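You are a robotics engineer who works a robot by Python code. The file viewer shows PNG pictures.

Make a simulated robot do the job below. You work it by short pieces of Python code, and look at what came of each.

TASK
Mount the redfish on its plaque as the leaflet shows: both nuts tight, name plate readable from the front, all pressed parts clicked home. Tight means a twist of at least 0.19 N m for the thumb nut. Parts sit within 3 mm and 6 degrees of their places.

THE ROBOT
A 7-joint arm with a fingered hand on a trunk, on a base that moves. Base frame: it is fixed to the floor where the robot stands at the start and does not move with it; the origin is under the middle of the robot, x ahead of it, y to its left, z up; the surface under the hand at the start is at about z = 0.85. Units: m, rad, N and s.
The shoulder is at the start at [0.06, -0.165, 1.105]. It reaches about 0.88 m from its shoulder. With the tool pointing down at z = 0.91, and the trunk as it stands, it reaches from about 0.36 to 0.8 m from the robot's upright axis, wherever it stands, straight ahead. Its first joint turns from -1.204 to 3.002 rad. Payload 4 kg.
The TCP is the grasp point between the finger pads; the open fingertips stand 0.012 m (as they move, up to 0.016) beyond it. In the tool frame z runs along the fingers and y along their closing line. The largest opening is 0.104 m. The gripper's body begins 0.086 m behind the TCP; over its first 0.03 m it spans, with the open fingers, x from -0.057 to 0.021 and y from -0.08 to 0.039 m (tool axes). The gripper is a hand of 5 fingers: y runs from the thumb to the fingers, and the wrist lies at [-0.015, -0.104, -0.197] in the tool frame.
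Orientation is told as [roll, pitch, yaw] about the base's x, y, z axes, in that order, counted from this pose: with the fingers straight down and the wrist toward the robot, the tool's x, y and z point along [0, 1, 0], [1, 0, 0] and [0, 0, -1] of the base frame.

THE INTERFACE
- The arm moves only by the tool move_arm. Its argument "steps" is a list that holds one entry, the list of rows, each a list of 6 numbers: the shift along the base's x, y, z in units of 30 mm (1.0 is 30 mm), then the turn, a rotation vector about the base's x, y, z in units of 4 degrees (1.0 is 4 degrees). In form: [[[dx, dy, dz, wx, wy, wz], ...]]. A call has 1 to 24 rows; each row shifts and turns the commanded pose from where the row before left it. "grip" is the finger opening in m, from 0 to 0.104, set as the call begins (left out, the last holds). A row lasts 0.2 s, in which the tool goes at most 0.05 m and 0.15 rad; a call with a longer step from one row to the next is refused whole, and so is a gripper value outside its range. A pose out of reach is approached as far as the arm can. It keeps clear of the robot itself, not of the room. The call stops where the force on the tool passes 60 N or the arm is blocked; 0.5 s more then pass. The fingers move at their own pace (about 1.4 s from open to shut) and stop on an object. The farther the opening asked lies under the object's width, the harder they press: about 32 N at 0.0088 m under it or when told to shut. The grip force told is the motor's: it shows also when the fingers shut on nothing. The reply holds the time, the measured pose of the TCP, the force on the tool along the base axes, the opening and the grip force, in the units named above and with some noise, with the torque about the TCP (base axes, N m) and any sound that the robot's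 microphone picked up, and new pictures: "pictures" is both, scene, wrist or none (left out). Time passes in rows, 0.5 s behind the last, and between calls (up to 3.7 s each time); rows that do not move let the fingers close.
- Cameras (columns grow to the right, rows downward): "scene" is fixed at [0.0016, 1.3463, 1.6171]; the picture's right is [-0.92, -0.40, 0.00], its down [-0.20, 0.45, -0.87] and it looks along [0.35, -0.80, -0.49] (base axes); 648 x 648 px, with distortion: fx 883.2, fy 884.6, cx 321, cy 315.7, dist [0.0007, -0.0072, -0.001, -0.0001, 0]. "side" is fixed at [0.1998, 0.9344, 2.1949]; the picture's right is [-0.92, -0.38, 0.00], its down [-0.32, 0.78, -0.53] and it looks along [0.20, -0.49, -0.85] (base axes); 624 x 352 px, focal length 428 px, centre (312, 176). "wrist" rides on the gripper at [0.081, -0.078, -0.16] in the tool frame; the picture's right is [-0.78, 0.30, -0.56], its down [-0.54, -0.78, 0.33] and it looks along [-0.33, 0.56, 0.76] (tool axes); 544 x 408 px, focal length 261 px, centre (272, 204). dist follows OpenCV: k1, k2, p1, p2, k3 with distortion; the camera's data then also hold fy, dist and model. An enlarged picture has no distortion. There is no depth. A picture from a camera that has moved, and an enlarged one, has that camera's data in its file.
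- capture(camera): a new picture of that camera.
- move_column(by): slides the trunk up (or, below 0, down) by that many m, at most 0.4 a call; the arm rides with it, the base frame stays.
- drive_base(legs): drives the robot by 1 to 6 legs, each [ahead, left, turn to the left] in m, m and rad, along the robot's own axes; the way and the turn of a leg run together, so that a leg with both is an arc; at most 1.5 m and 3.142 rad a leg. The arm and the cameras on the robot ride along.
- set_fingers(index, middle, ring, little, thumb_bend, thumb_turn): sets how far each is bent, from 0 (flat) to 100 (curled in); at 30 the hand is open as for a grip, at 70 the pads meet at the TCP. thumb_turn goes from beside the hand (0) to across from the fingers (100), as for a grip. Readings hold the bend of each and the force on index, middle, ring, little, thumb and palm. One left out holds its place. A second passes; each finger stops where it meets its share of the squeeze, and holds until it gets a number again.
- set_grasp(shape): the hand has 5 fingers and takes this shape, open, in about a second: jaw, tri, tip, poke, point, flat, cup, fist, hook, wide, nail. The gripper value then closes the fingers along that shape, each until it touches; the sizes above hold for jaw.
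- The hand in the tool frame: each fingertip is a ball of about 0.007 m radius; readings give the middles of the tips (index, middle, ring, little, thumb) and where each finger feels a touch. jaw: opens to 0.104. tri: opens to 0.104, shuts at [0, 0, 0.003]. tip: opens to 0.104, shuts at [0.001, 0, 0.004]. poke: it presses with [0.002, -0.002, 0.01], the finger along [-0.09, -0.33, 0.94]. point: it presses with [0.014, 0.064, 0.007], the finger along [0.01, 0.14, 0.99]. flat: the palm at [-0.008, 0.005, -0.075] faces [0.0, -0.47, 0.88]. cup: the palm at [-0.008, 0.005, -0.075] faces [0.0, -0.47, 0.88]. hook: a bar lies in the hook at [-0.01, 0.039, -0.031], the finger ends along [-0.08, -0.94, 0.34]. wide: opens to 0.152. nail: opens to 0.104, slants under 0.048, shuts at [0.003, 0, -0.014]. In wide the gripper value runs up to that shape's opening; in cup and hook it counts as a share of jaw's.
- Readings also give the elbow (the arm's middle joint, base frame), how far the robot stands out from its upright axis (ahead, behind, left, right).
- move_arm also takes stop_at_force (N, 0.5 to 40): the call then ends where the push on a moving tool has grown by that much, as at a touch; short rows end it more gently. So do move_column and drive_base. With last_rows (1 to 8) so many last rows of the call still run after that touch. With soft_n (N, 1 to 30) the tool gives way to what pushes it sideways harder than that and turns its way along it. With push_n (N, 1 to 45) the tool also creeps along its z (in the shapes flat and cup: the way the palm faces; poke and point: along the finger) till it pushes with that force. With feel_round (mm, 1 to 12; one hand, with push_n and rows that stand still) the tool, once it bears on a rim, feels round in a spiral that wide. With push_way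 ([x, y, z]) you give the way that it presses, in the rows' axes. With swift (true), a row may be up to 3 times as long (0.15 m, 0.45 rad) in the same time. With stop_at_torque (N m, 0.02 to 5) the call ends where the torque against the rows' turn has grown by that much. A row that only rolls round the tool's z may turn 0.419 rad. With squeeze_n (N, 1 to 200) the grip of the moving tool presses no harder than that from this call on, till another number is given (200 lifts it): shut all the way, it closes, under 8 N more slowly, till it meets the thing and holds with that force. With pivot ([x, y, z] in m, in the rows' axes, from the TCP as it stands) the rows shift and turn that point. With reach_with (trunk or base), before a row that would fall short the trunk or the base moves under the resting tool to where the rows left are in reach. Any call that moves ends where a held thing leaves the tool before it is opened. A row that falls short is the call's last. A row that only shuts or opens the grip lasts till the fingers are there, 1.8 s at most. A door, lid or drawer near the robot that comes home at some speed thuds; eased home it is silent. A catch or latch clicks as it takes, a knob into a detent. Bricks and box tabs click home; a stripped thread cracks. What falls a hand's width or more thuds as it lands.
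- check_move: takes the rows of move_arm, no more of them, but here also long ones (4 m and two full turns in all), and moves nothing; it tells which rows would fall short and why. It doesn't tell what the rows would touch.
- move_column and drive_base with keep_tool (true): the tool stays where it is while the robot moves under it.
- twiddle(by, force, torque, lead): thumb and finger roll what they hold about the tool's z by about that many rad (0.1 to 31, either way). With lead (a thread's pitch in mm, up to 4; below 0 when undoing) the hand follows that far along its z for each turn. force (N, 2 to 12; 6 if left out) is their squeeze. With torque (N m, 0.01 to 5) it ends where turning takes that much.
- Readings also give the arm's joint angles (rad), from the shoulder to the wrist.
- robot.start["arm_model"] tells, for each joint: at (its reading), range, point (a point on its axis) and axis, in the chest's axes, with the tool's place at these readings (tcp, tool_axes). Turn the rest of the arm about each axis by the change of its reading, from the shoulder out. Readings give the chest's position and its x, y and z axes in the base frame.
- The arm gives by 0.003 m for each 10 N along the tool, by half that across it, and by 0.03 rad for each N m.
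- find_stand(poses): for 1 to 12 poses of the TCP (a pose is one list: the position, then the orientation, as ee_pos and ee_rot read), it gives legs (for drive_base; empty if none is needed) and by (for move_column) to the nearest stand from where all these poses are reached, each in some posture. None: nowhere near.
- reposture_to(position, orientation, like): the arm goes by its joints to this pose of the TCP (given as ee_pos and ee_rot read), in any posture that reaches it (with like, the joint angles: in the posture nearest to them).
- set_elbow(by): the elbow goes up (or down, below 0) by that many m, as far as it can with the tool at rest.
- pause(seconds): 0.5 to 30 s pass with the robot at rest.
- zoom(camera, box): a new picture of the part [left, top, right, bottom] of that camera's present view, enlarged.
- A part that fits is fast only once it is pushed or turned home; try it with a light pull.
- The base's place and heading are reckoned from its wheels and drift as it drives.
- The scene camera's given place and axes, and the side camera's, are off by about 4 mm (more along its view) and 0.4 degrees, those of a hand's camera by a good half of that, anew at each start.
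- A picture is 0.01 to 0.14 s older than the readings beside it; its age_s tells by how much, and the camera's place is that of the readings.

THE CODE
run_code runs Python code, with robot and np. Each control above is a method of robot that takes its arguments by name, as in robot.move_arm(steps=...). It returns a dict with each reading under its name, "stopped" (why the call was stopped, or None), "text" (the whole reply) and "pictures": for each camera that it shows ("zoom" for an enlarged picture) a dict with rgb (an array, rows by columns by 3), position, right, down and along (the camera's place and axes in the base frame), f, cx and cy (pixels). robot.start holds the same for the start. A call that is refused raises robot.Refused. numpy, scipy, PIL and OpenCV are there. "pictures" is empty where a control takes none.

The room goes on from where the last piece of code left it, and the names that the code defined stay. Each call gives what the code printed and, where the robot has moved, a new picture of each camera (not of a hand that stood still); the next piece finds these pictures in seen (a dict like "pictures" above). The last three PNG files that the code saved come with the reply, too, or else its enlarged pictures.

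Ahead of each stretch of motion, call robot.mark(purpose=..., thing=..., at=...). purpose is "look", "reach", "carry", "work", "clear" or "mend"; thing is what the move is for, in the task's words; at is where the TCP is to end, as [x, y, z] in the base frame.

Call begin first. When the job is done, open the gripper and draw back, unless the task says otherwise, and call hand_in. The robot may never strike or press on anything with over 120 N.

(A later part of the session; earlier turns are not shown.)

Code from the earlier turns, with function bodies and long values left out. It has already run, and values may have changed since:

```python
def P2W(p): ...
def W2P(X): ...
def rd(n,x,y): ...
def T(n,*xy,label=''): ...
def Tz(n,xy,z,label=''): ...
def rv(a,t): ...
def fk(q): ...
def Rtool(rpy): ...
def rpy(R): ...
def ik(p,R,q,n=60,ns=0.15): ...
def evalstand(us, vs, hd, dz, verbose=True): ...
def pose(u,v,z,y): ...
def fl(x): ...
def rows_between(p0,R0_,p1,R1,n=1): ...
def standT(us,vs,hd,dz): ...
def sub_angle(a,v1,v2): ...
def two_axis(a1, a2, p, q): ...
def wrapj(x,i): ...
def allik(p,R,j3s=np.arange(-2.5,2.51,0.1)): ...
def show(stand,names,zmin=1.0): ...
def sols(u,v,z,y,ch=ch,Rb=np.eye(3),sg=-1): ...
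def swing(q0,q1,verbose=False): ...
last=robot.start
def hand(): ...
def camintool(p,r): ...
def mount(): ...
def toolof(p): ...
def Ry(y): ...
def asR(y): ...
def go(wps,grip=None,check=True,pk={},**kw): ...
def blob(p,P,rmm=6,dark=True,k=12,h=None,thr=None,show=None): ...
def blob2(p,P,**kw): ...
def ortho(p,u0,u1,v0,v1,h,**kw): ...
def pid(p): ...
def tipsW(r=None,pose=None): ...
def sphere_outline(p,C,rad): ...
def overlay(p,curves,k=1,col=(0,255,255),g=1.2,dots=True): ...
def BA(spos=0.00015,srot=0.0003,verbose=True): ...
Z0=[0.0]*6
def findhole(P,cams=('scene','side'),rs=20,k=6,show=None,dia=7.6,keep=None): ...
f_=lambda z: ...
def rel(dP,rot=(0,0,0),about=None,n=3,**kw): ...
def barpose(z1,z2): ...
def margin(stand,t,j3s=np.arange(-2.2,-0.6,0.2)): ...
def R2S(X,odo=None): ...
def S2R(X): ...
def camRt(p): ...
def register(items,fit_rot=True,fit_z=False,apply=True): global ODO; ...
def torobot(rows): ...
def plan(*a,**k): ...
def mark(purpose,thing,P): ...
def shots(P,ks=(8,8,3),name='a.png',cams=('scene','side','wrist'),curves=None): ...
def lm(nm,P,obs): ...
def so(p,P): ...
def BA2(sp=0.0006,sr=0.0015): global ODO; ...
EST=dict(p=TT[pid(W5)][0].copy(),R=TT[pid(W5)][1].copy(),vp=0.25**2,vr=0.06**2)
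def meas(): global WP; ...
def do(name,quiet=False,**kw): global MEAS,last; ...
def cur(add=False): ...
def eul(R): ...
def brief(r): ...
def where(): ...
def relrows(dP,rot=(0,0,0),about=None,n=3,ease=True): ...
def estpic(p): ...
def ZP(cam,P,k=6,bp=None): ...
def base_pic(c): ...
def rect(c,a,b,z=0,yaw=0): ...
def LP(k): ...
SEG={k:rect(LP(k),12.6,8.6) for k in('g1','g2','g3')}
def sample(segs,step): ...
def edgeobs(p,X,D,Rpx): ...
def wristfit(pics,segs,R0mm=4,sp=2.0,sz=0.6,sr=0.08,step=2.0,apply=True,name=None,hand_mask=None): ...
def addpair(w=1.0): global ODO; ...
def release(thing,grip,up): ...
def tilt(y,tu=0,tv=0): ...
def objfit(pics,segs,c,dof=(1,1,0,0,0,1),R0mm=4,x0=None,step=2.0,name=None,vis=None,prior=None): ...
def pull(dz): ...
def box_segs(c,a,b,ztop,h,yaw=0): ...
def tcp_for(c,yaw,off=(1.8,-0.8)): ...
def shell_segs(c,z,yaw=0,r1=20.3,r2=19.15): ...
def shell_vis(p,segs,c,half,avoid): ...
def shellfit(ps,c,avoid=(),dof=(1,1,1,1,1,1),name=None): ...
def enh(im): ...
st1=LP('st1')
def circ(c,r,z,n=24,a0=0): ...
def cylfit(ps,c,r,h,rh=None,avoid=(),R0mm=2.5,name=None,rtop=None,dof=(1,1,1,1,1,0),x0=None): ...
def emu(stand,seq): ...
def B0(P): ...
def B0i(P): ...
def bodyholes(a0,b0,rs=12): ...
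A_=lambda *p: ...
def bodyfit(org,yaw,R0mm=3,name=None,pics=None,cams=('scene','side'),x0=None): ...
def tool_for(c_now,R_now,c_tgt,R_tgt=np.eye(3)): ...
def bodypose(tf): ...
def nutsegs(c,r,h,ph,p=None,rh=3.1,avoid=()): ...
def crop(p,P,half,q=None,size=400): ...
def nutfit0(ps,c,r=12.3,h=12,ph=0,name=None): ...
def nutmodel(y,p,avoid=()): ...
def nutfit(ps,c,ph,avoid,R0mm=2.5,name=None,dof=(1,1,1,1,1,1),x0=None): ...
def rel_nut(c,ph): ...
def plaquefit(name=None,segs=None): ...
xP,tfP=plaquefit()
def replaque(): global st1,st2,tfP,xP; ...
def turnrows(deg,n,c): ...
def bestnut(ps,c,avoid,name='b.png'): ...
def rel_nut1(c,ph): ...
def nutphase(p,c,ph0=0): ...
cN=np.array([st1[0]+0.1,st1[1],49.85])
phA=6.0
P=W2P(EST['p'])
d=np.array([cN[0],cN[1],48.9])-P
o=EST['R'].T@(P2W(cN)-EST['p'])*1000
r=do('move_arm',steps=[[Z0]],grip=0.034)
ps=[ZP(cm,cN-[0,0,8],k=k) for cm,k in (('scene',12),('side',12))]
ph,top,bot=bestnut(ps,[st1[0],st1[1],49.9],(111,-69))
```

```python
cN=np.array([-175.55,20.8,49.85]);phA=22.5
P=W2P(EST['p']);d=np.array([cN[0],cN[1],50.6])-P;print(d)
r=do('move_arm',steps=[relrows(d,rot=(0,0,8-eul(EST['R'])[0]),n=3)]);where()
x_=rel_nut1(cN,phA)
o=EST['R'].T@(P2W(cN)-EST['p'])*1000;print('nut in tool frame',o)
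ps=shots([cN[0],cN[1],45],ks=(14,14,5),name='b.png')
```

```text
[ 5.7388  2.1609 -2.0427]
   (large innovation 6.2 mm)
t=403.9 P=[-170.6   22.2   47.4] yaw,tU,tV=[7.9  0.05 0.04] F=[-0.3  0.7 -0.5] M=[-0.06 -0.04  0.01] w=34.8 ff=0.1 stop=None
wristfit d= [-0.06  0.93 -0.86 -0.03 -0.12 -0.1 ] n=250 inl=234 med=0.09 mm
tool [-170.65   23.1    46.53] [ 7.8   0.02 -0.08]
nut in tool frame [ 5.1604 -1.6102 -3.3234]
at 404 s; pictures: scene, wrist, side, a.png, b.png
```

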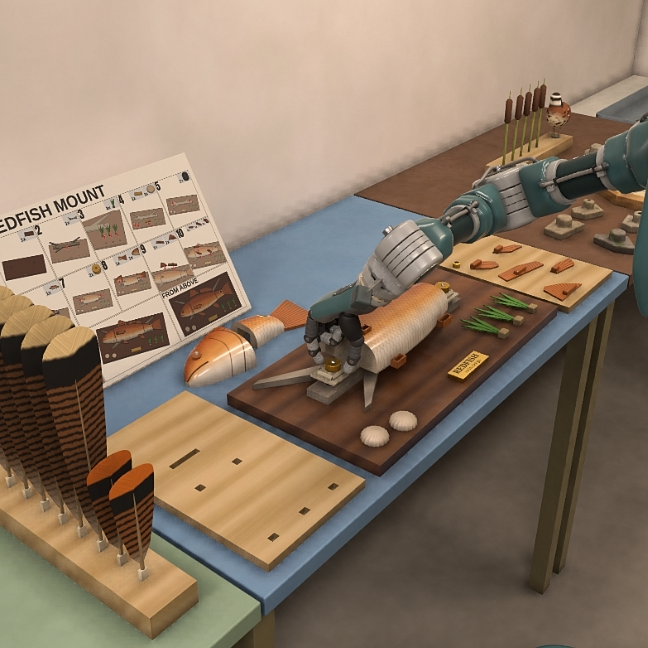

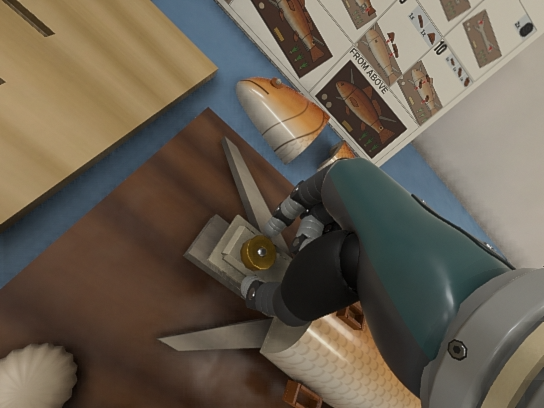

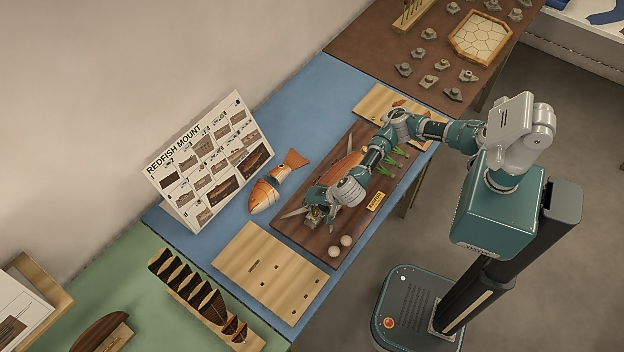

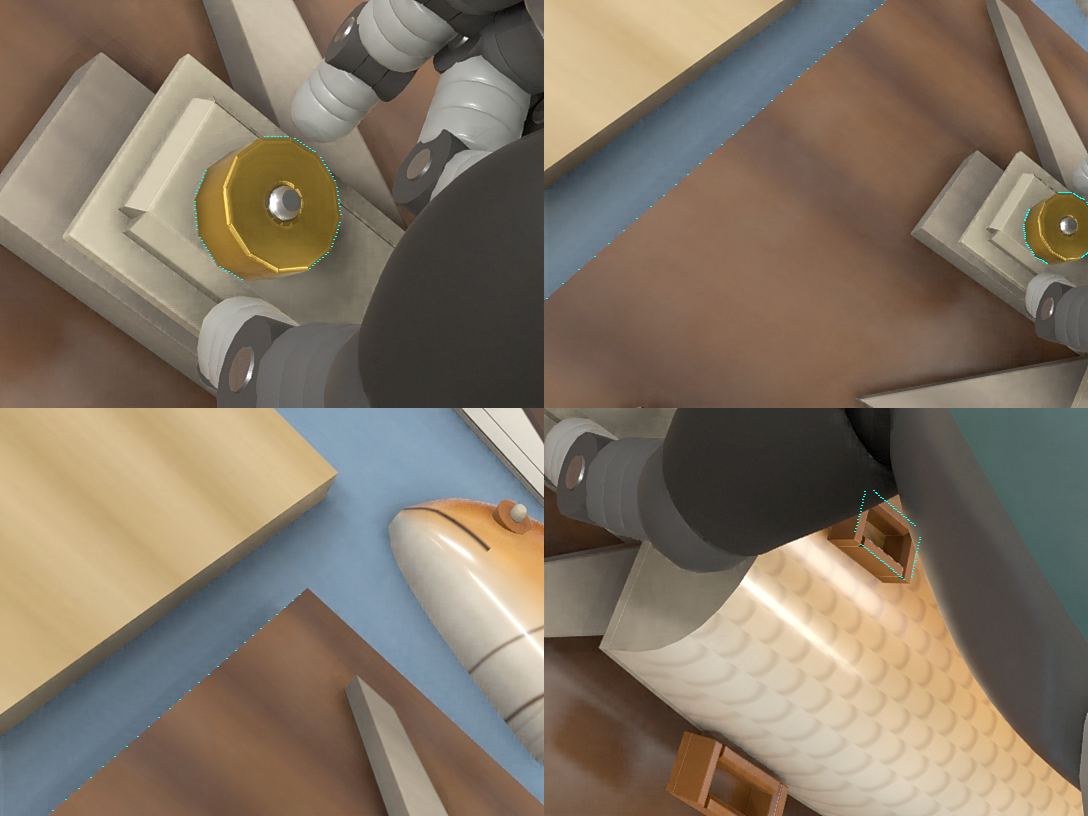

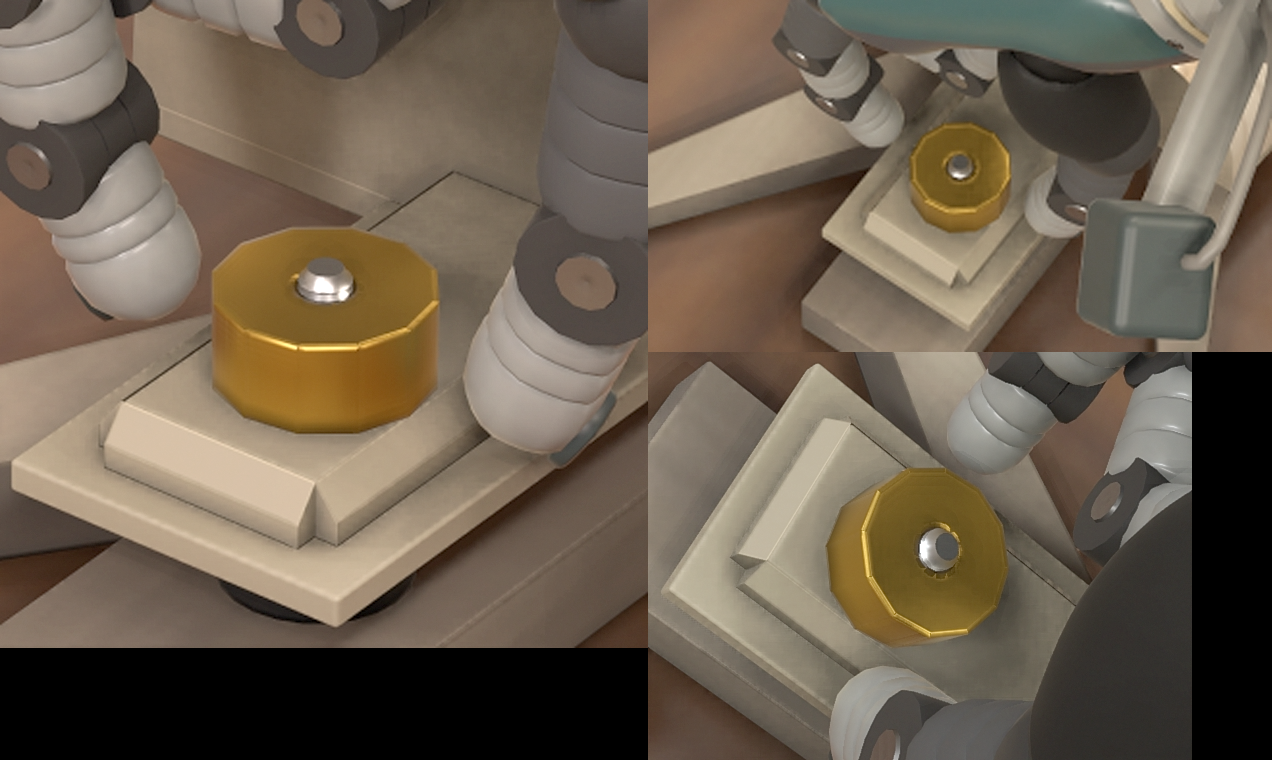

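```python
P=W2P(EST['p']);d=np.array([cN[0],cN[1],50.6])-P;print(d)
r=do('move_arm',steps=[relrows(d,n=2)]);where()
x_=rel_nut1(cN,phA)
o=EST['R'].T@(P2W(cN)-EST['p'])*1000;print('nut in tool frame',o)
```

```text
[-4.8985 -2.2971  4.066 ]
t=404.6 P=[-175.6   20.8   50.5] yaw,tU,tV=[ 7.8   0.04 -0.06] F=[-0.3 -0.2  0.3] M=[-0.01 -0.01  0.01] w=34.8 ff=0.0 stop=None
wristfit d= [ 0.08  0.15 -0.53 -0.03 -0.11 -0.06] n=253 inl=235 med=0.08 mm
tool [-175.49   20.94   49.97] [ 7.74  0.01 -0.17]
nut in tool frame [ 0.0809 -0.1275  0.1242]
at 405 s; pictures: scene, wrist, side, a.png
```

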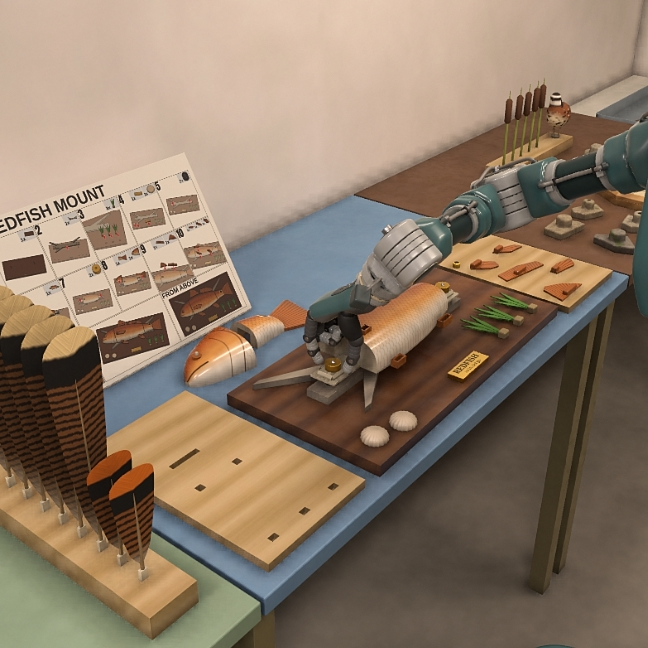

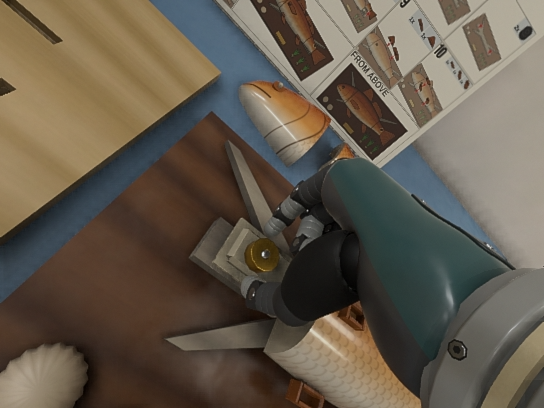

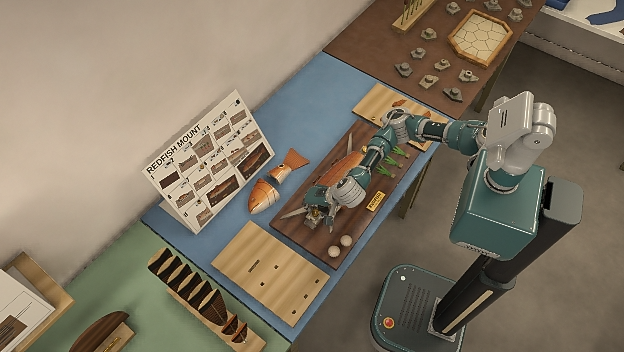

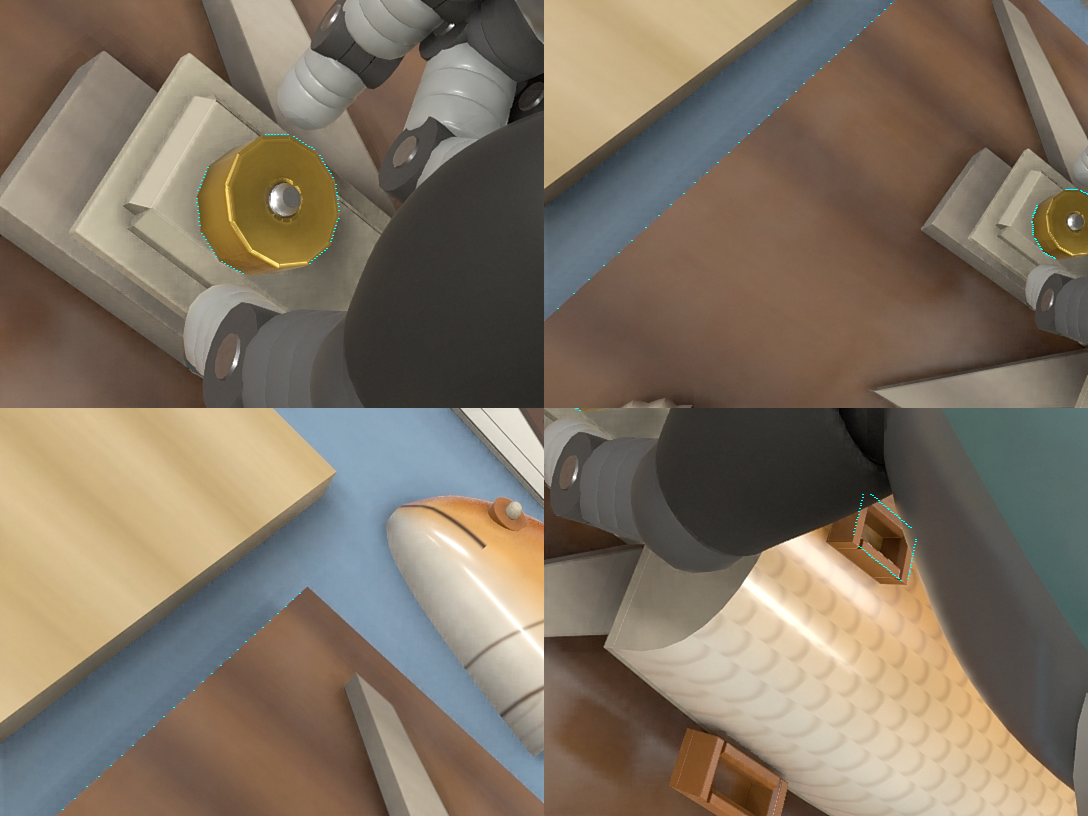

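```python
mark('work','thumb nut',[cN[0],cN[1],50])
r=do('twiddle',by=2.1,force=6,torque=0.07,lead=0.5);where();hand();print(r['text'].split('\n')[-4:])
ps=[ZP(cm,cN-[0,0,8],k=k) for cm,k in (('scene',12),('side',12))];print(nutphase(ps[0],[-175.55,20.8,49.87]))
ph,top,bot=bestnut(ps,[st1[0],st1[1],49.9],(98,-82));print('phase',ph%30,'bottom',bot)
```

```text
t=415.8 P=[-175.4   20.5   50.1] yaw,tU,tV=[ 7.78  0.07 -0.03] F=[-0.1  0.2  0.4] M=[-0.02 -0.01  0.02] w=27.7 ff=0.1 stop=None
   > mean force: [0.07, 0.18, 0.01]
   > fingers rolled: 2.077
   > strokes: 4
bend [60.0, 95.0, 97.0, 98.0, 60.0, 100.0] forces [0.0, 0.0, 0.0, 0.0, 0.0, 0.1] 
tips [[4.8, 20.2, 3.9], [-8.1, -4.3, -50.1], [-23.6, -7.1, -58.9], [-36.5, -6.9, -65.5], [-4.3, -21.4, 2.8]] 
q [1.023, 0.353, -1.407, 1.868, 0.417, -1.635, 1.477] elbow [0.2728, 0.0063, 1.0923] chest [-0.0617, 0.2698, 1.2603]
['chest position: [-0.0617, 0.2698, 1.2603]', 'chest axes: [[1.0, -0.0087, -0.0026], [0.0087, 1.0, 0.0013], [0.0026, -0.0013, 1.0]]', 'fingers rolled: 2.077', 'strokes: 4']
[(np.float64(0.012), np.float64(6.0)), (np.float64(0.036), np.float64(3.0)), (np.float64(0.044), np.float64(9.0)), (np.float64(0.064), np.float64(12.0))]
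objfit [ 0.27  0.22 -0.19  0.57  1.    7.22] ['scene n=117 inl=108 med=0.06', 'side n=117 inl=102 med=0.12']
top [-175.33   20.84   49.71] bottom [-175.53   20.93   38.86]
objfit [ 0.27  0.23 -0.17  0.56  0.76 -2.89] ['scene n=97 inl=89 med=0.07', 'side n=108 inl=91 med=0.09']
top [-175.33   20.85   49.73] bottom [-175.47   20.96   38.88]
objfit [  0.24   0.21  -0.14   0.03   0.24 -12.58] ['scene n=125 inl=114 med=0.07', 'side n=126 inl=103 med=0.08']
top [-175.36   20.82   49.76] bottom [-175.41   20.83   38.91]
objfit [ 0.27  0.25 -0.18  1.02  1.23  0.5 ] ['scene n=98 inl=89 med=0.07', 'side n=99 inl=84 med=0.11']
top [-175.33   20.87   49.72] bottom [-175.56   21.06   38.88]
phase 7.609907490112641 bottom [-175.5646   21.0581   38.8751]
at 416 s; pictures: scene, wrist, side, b.png
```

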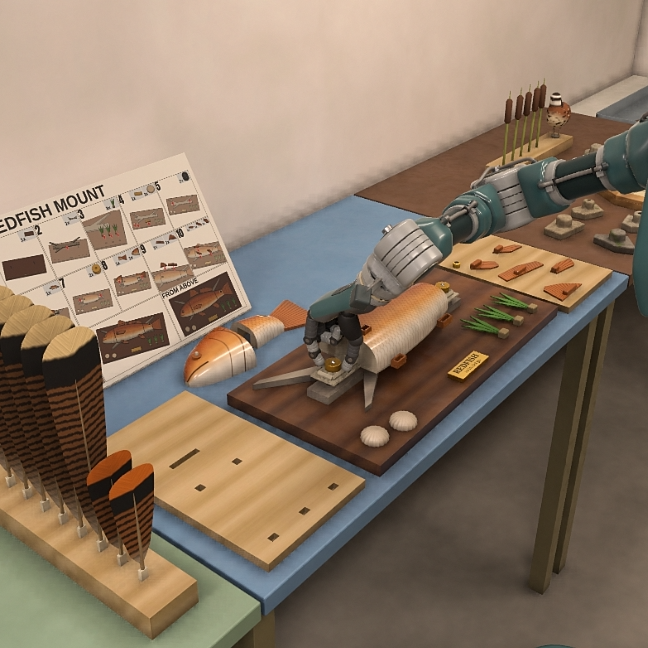

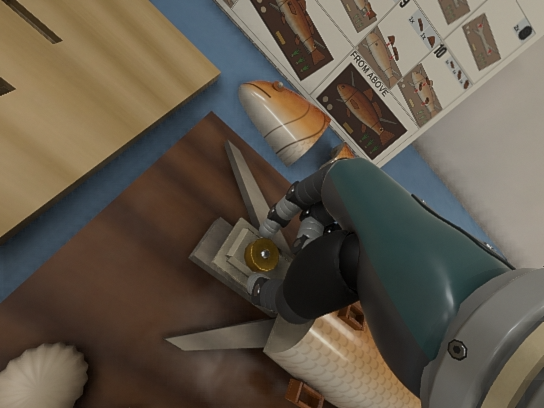

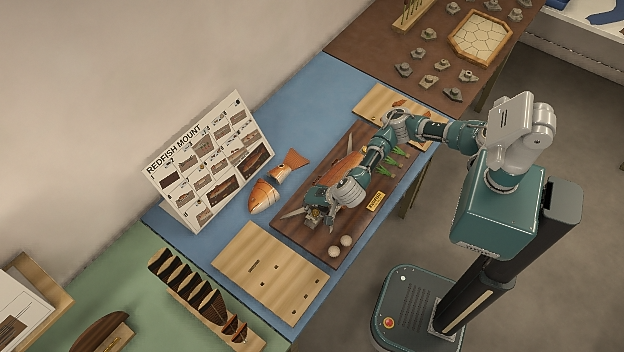

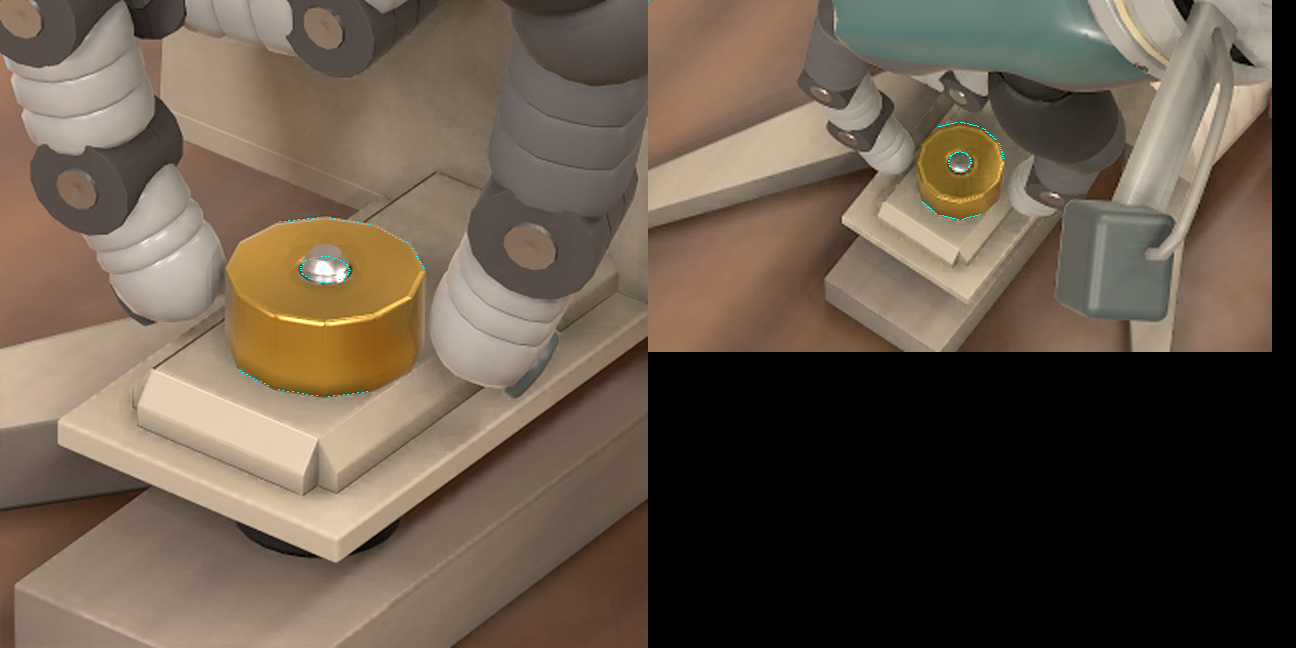

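```python
r=do('move_arm',steps=[[Z0]],grip=0.0,squeeze_n=15);hand()
ps=shots([cN[0],cN[1],45],ks=(14,14,5),name='b.png');print(nutphase(ps[0],[-175.5,20.85,49.75]))
```

```text
t=417.1 P=[-175.4   20.3   49.8] yaw,tU,tV=[ 7.81  0.1  -0.02] F=[ 0.5 -0.5  0.1] M=[-0.    0.01  0.06] w=20.3 ff=6.8 stop=None
   > mean force: [0.05, -0.44, 0.09]
   > touch: [[0.0001, 0.013, 0.0048], -, -, -, [0.0009, -0.011, 0.003]]
bend [62.0, 97.0, 99.0, 100.0, 62.0, 100.0] forces [8.8, 0.0, 0.0, 0.1, 8.8, 0.0] 
tips [[-0.5, 16.7, 4.1], [-9.1, -4.5, -53.7], [-24.3, -6.8, -60.5], [-35.9, -8.0, -66.7], [-1.5, -17.6, 2.8]] 
q [1.023, 0.353, -1.407, 1.868, 0.417, -1.634, 1.477] elbow [0.2728, 0.0063, 1.0923] chest [-0.0616, 0.2697, 1.2603]
[(np.float64(0.02), np.float64(6.0)), (np.float64(0.04), np.float64(3.0)), (np.float64(0.04), np.float64(9.0)), (np.float64(0.067), np.float64(0.0))]
at 417 s; pictures: scene, wrist, side, b.png
```

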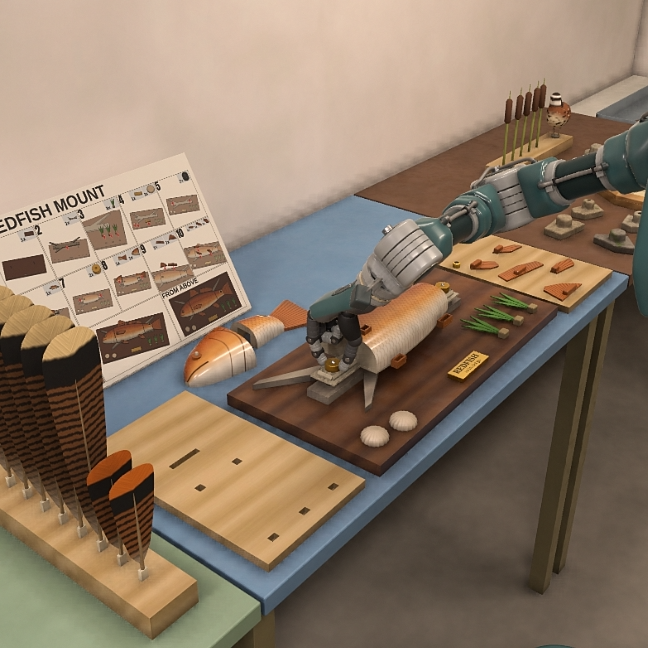

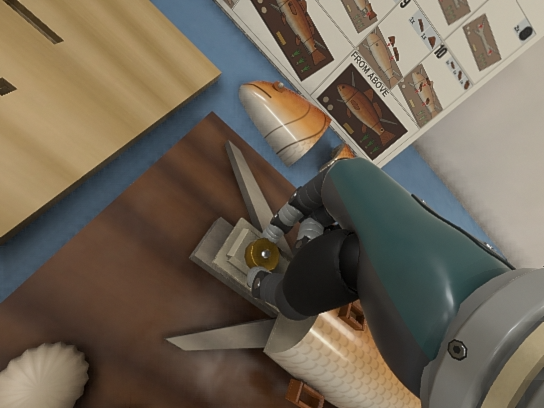

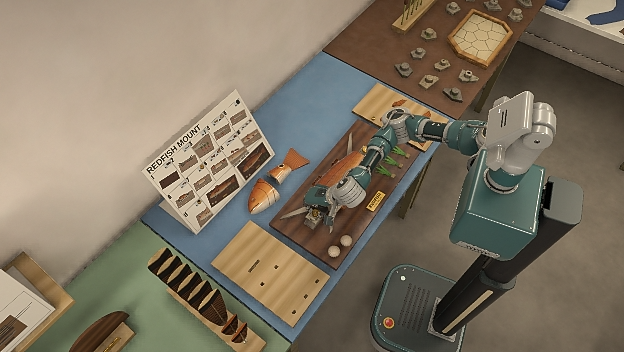

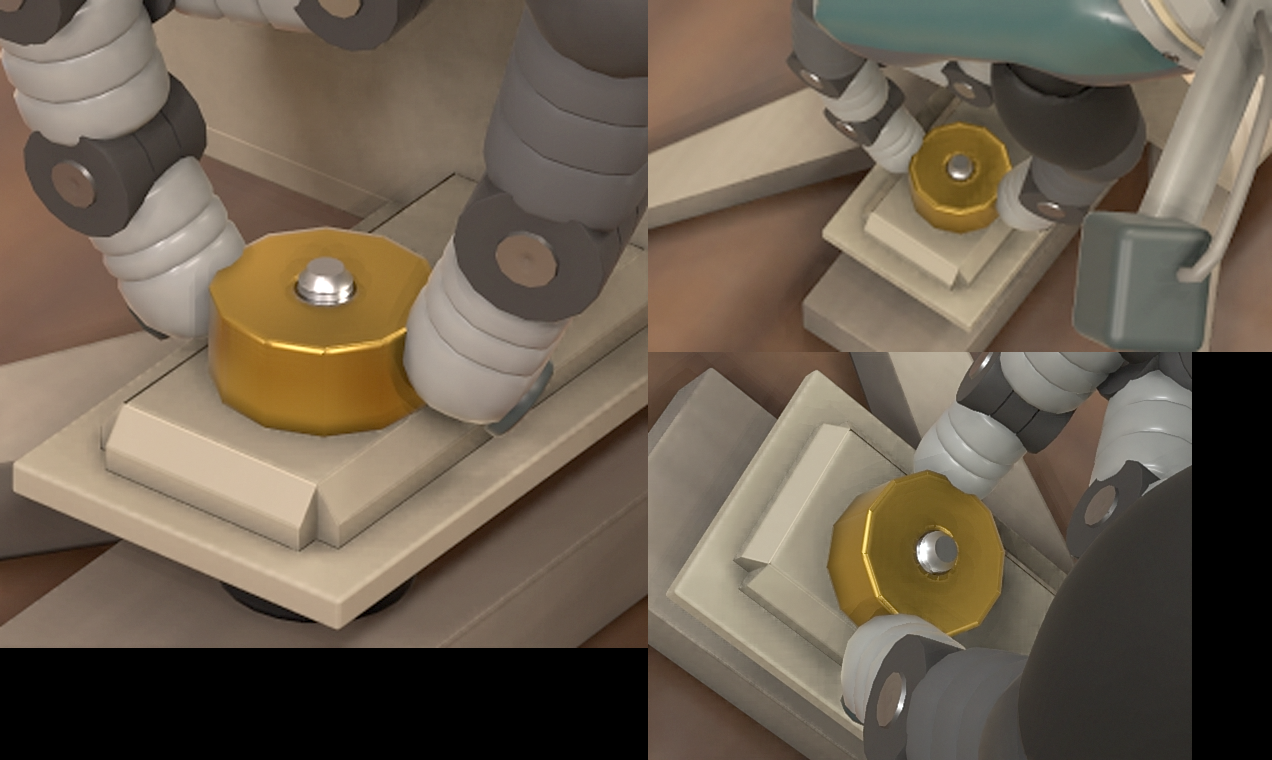

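```python
r=do('move_arm',steps=[turnrows(-9,5,cN)],stop_at_torque=0.10);where();hand()
m1=r['moment'][2]
ps=shots([cN[0],cN[1],45],ks=(14,14,5),name='b.png');print(nutphase(ps[0],[-175.5,20.85,49.75]))
```

```text
t=418.4 P=[-175.3   20.5   50.1] yaw,tU,tV=[-1.11 -0.   -0.07] F=[-0.4 -0.4  0.1] M=[-0.01  0.03  0.03] w=20.2 ff=7.2 stop=None
   > touch: [[0.0014, 0.0116, 0.0038], -, -, -, [-0.0008, -0.012, 0.0028]]
bend [62.0, 100.0, 100.0, 100.0, 63.0, 100.0] forces [4.7, 0.1, 0.0, 0.0, 5.9, 0.0] 
tips [[-0.5, 16.7, 4.1], [-9.4, -3.1, -57.2], [-25.0, -5.3, -65.5], [-36.8, -5.8, -70.3], [-1.5, -17.6, 2.8]] 
q [1.018, 0.304, -1.4, 1.833, 0.408, -1.742, 1.593] elbow [0.2771, 0.0209, 1.0882] chest [-0.0618, 0.2699, 1.2608]
[(np.float64(0.012), np.float64(6.0)), (np.float64(0.038), np.float64(3.0)), (np.float64(0.046), np.float64(9.0)), (np.float64(0.062), np.float64(0.0))]
at 418 s; pictures: scene, wrist, side, b.png
```

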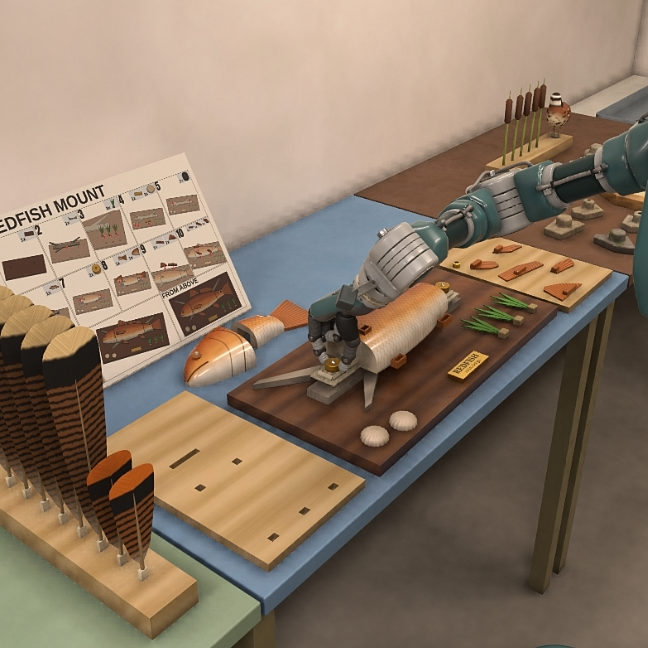

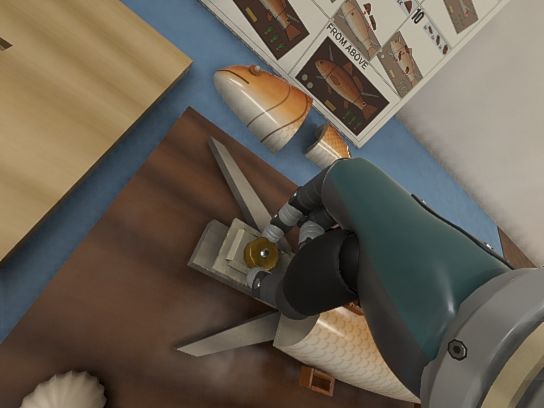

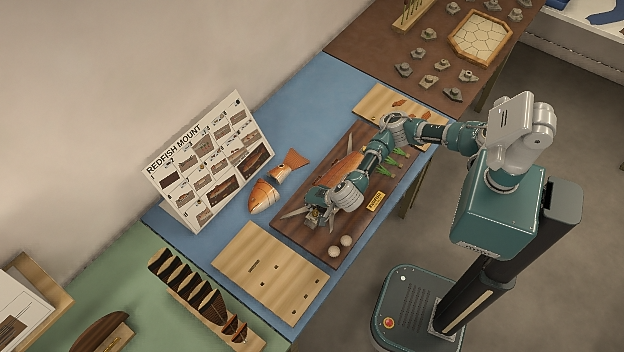

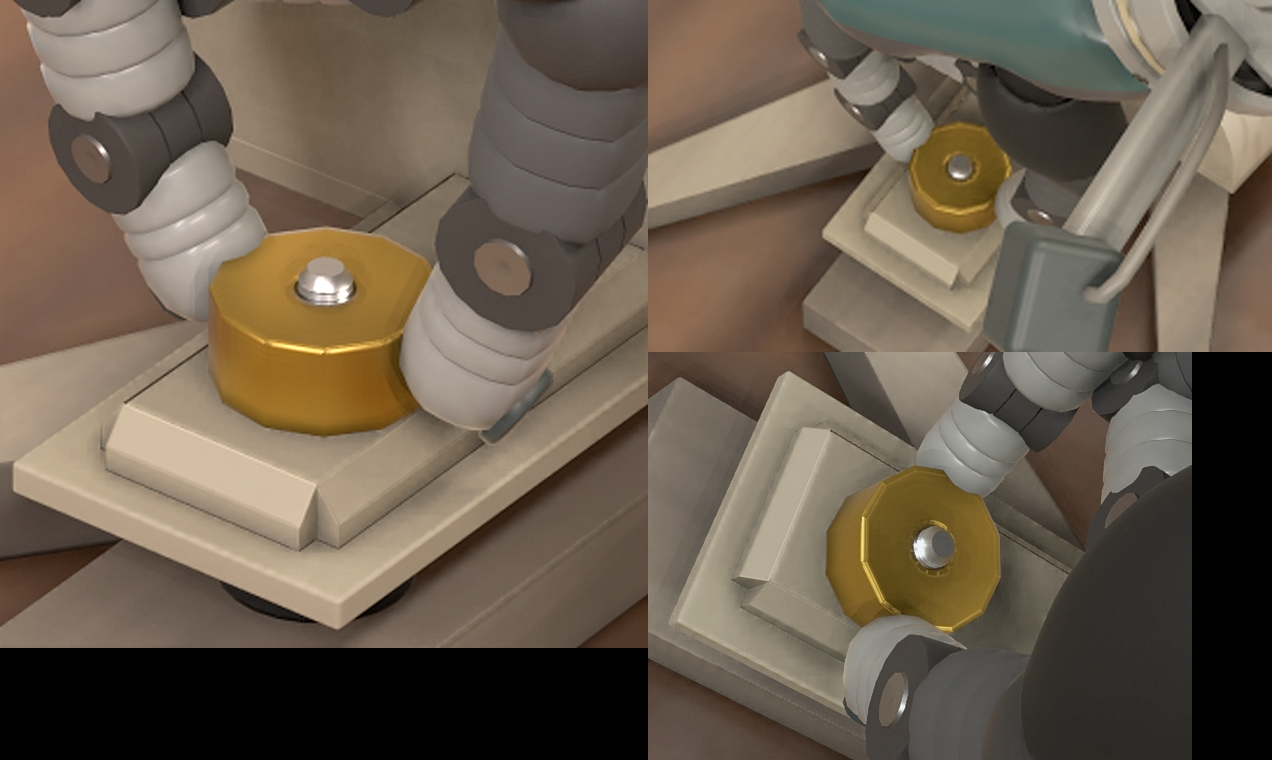

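```python
r=do('move_arm',steps=[[Z0]],grip=0.0,squeeze_n=28);hand()
ok=min(r['finger forces'][0],r['finger forces'][4])>12 and abs(r['ft_force'][2])<4
if ok:
    m0=r['moment'][2]
    r=do('move_arm',steps=[turnrows(-28,16,cN)],stop_at_torque=float(np.clip(0.27-m0,0.2,0.3)));where();hand();print([l for l in r['text'].split('\n') if 'heard' in l or 'moment' in l])
ps=shots([cN[0],cN[1],45],ks=(14,14,5),name='b.png');print(nutphase(ps[0],[-175.5,20.85,49.75]))
```

```text
t=419.0 P=[-174.9   20.4   50.3] yaw,tU,tV=[-1.09 -0.03 -0.09] F=[ 1.5 -0.7  0.3] M=[ 0.03 -0.02  0.05] w=20.4 ff=12.5 stop=None
   > mean force: [-1.06, -0.52, 0.11]
   > touch: [[0.0015, 0.0122, 0.0038], -, -, -, [0.0004, -0.0119, 0.0038]]
bend [63.0, 100.0, 100.0, 100.0, 63.0, 100.0] forces [10.3, 0.1, 0.1, 0.0, 11.7, 0.0] 
tips [[0.5, 15.9, 4.3], [-9.4, -3.1, -57.2], [-26.1, -4.5, -64.7], [-37.4, -5.4, -70.3], [-1.2, -16.3, 3.1]] 
q [1.018, 0.305, -1.4, 1.831, 0.407, -1.744, 1.593] elbow [0.278, 0.0193, 1.0904] chest [-0.0619, 0.2695, 1.2608]
[(np.float64(0.014), np.float64(6.0)), (np.float64(0.04), np.float64(3.0)), (np.float64(0.044), np.float64(9.0)), (np.float64(0.063), np.float64(0.0))]
at 419 s; pictures: scene, wrist, side, b.png
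```

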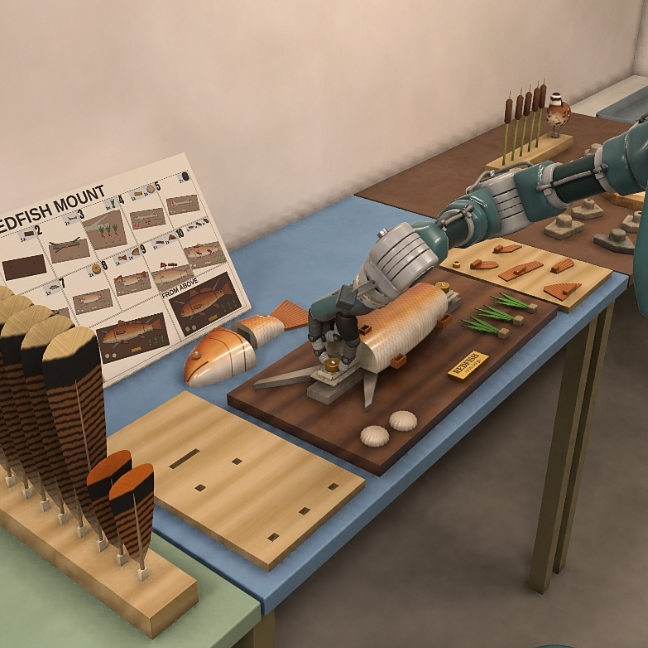

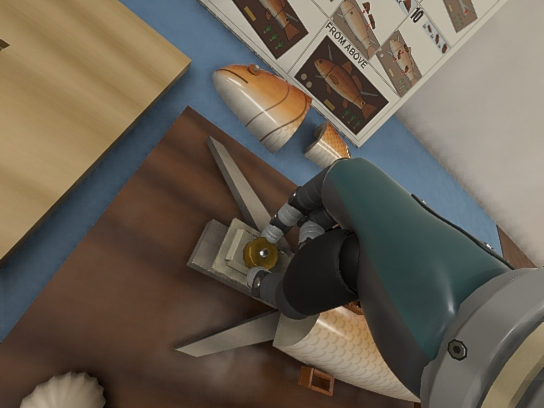

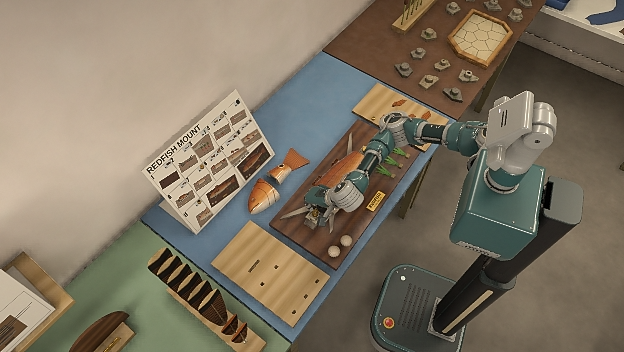

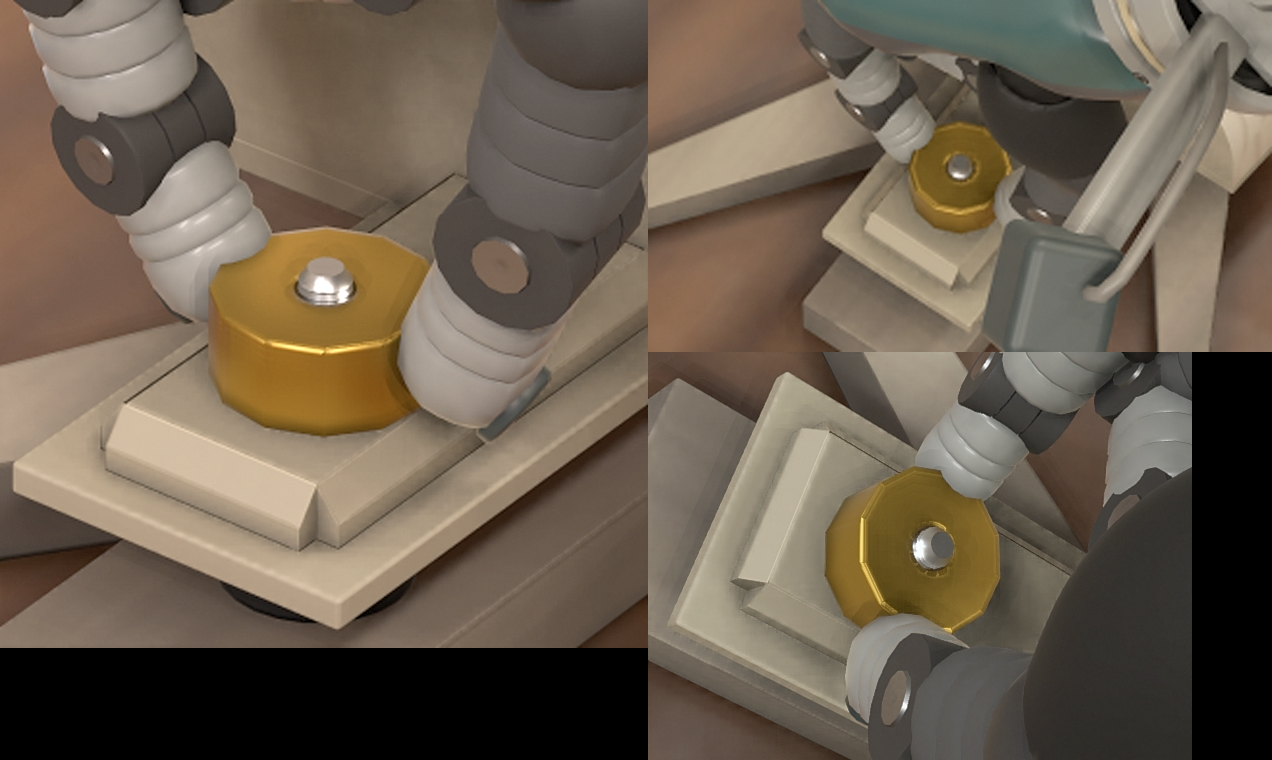

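```python
r=do('move_arm',steps=[[Z0,Z0]+turnrows(-26,14,cN)],grip=0.0,squeeze_n=200,stop_at_torque=0.24);where();hand();print([l for l in r['text'].split('\n') if 'heard' in l or 'moment' in l])
ps=shots([cN[0],cN[1],45],ks=(14,14,5),name='b.png');print(nutphase(ps[0],[-175.5,20.85,49.75]))
```

```text
t=421.9 P=[-171.    24.8   54.7] yaw,tU,tV=[-18.38   0.25  -0.27] F=[4.4 3.2 4.5] M=[-0.03 -0.05  0.02] w=3.4 ff=6.3 stop=stopped in row 13: the held thing left the tool; the commanded pose is now the measured one
   > touch: [-, -, -, -, [-0.0042, 0.0017, 0.003]]
   > stopped in row 13: the held thing left the tool; the commanded pose is now the measured one
bend [68.0, 94.0, 95.0, 96.0, 70.0, 100.0] forces [0.0, 0.0, 0.0, 0.0, 9.7, 0.1] 
tips [[1.2, 9.5, 2.6], [-7.8, -3.1, -48.9], [-24.1, -7.1, -55.3], [-35.6, -8.4, -61.7], [-7.5, 4.1, -0.9]] 
q [0.986, 0.209, -1.34, 1.738, 0.368, -1.943, 1.78] elbow [0.2748, 0.0515, 1.0765] chest [-0.0622, 0.2702, 1.2603]
['moment: [-0.04, 0.04, 0.02]']
[(np.float64(0.095), np.float64(24.0)), (np.float64(0.139), np.float64(21.0)), (np.float64(0.149), np.float64(18.0)), (np.float64(0.197), np.float64(27.0))]
at 422 s; pictures: scene, wrist, side, b.png
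```

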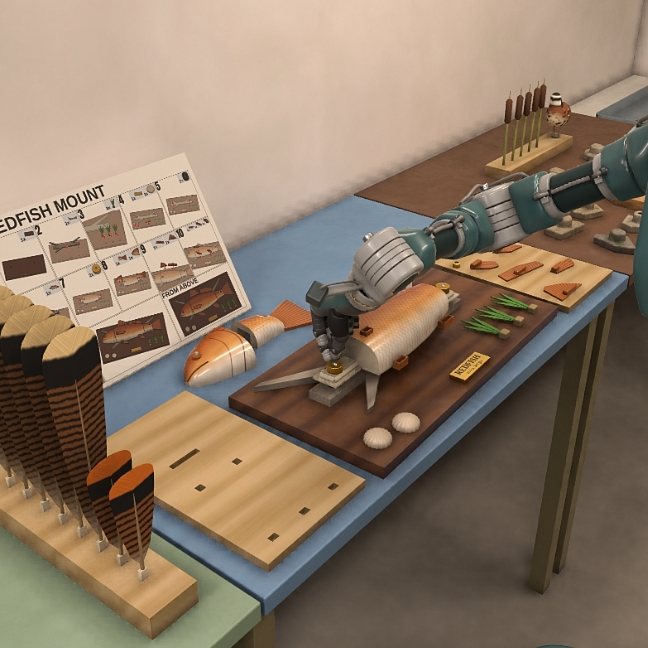

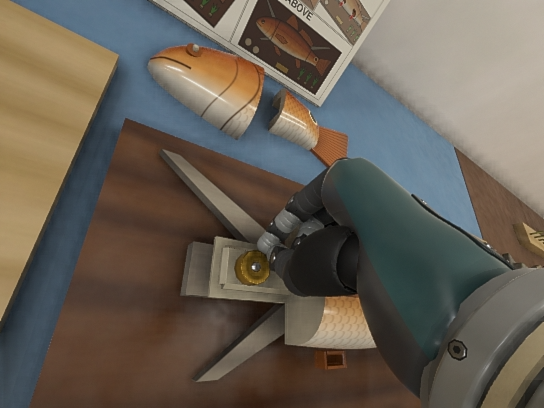

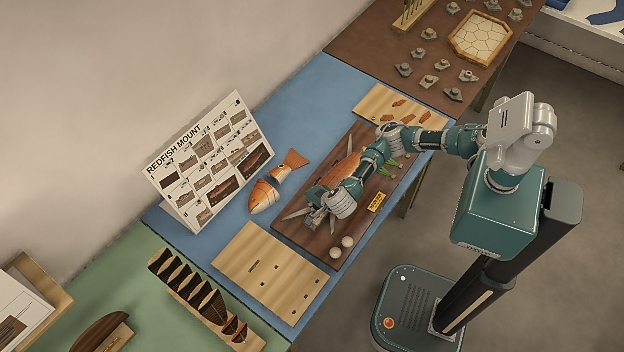

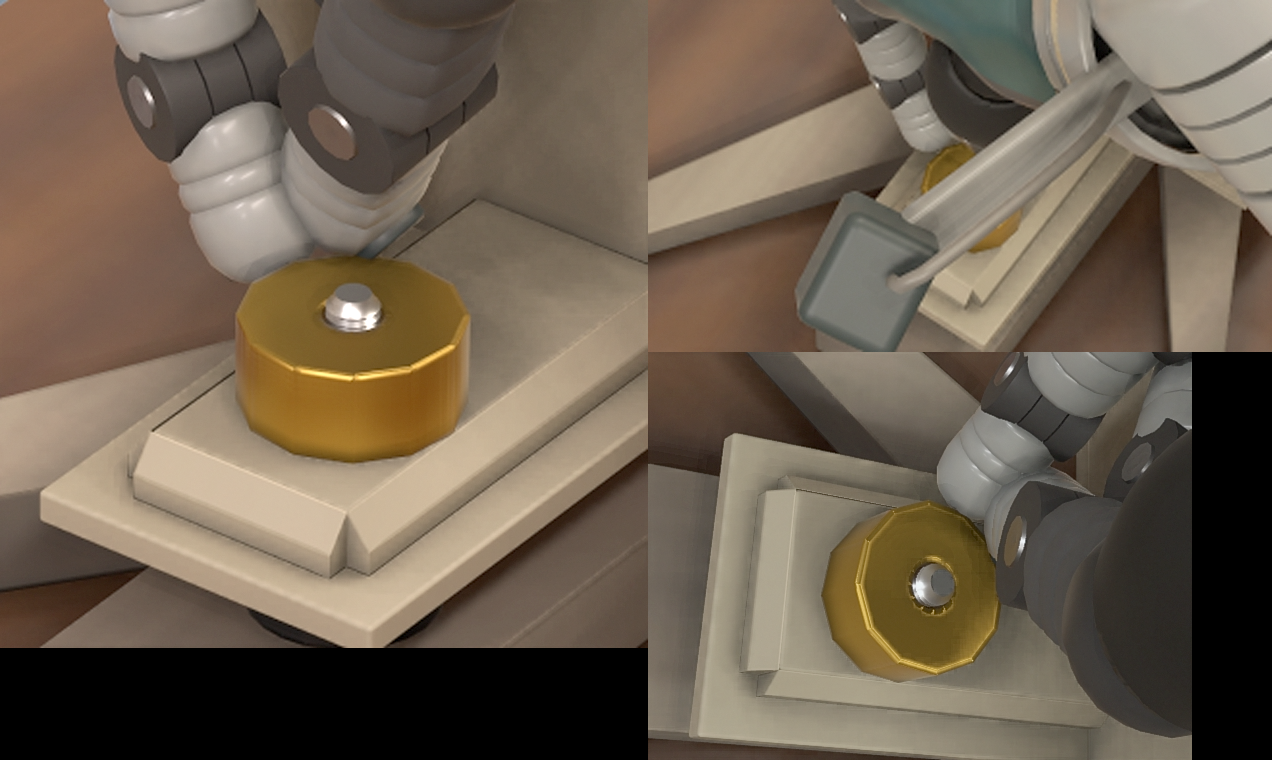

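```python
P=W2P(EST['p']);mark('mend','thumb nut',[P[0],P[1],66])
r=do('move_arm',steps=[relrows([0.5,0.5,11],n=2)]);where();hand()
xP_old=xP.copy()
pts=[[-270,-140,0],[-270,140,0],[270,-140,0],[0,-150,0],[270,140,0]]
pp=[ZP('scene',P,k=5) for P in pts]+[ZP('side',P,k=5) for P in pts]
xP,tfP=objfit(pp,SEG['plaque0'],[0,0,0],dof=(1,1,0,0,0,1),R0mm=8,step=3.0,x0=xP);replaque()
cN=np.array([st1[0]+0.15,st1[1]+0.15,49.75])
ps=shots([cN[0],cN[1],45],ks=(14,14,5),name='b.png');print(nutphase(ps[0],cN))
x,top,bot=nutfit(ps[:1],cN,6,avoid=(),dof=(1,1,0,0,0,1))
```

```text
t=423.6 P=[-169.9   24.3   63.2] yaw,tU,tV=[-18.45  -0.02  -0.28] F=[ 0.4 -0.4  0.2] M=[ 0.01 -0.01 -0.01] w=0.3 ff=31.4 stop=None
bend [77.0, 96.0, 100.0, 100.0, 77.0, 100.0] forces [0.0, 0.0, 0.1, 0.0, 0.0, 0.0] 
tips [[4.4, -13.1, -4.3], [-9.7, 1.4, -53.1], [-25.0, -7.6, -61.8], [-36.1, -7.9, -68.5], [-5.9, 10.8, -4.2]] 
q [1.019, 0.216, -1.353, 1.754, 0.41, -1.951, 1.798] elbow [0.2833, 0.0494, 1.0867] chest [-0.0619, 0.2697, 1.2622]
objfit [ 0.53 -2.52  0.    0.    0.    0.8 ] ['scene n=40 inl=40 med=0.05', 'scene n=45 inl=45 med=0.02', 'scene n=56 inl=56 med=0.02', 'scene n=47 inl=47 med=0.06', 'scene n=41 inl=35 med=0.07', 'side n=68 inl=68 med=0.00', 'side n=61 inl=59 med=0.00', 'side n=52 inl=41 med=0.18', 'side n=36 inl=36 med=0.01', 'side n=54 inl=45 med=0.19']
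objfit [ 0.53 -2.52  0.    0.    0.    0.8 ] ['scene n=40 inl=40 med=0.05', 'scene n=45 inl=45 med=0.02', 'scene n=56 inl=56 med=0.02', 'scene n=47 inl=47 med=0.06', 'scene n=42 inl=37 med=0.07', 'side n=68 inl=68 med=0.00', 'side n=61 inl=60 med=0.00', 'side n=52 inl=41 med=0.18', 'side n=36 inl=36 med=0.00', 'side n=54 inl=44 med=0.20']
studs [-177.9826   15.1538   52.3328] [143.3711  19.6959  52.334 ]
[(np.float64(0.018), np.float64(6.0)), (np.float64(0.033), np.float64(9.0)), (np.float64(0.04), np.float64(3.0)), (np.float64(0.062), np.float64(12.0))]
objfit [ 0.06 -0.    0.    0.    0.    0.64] ['scene n=124 inl=111 med=0.05']
top [-177.77   15.3    49.75] bottom [-177.77   15.3    38.9 ]
at 424 s; pictures: scene, wrist, side, b.png
```

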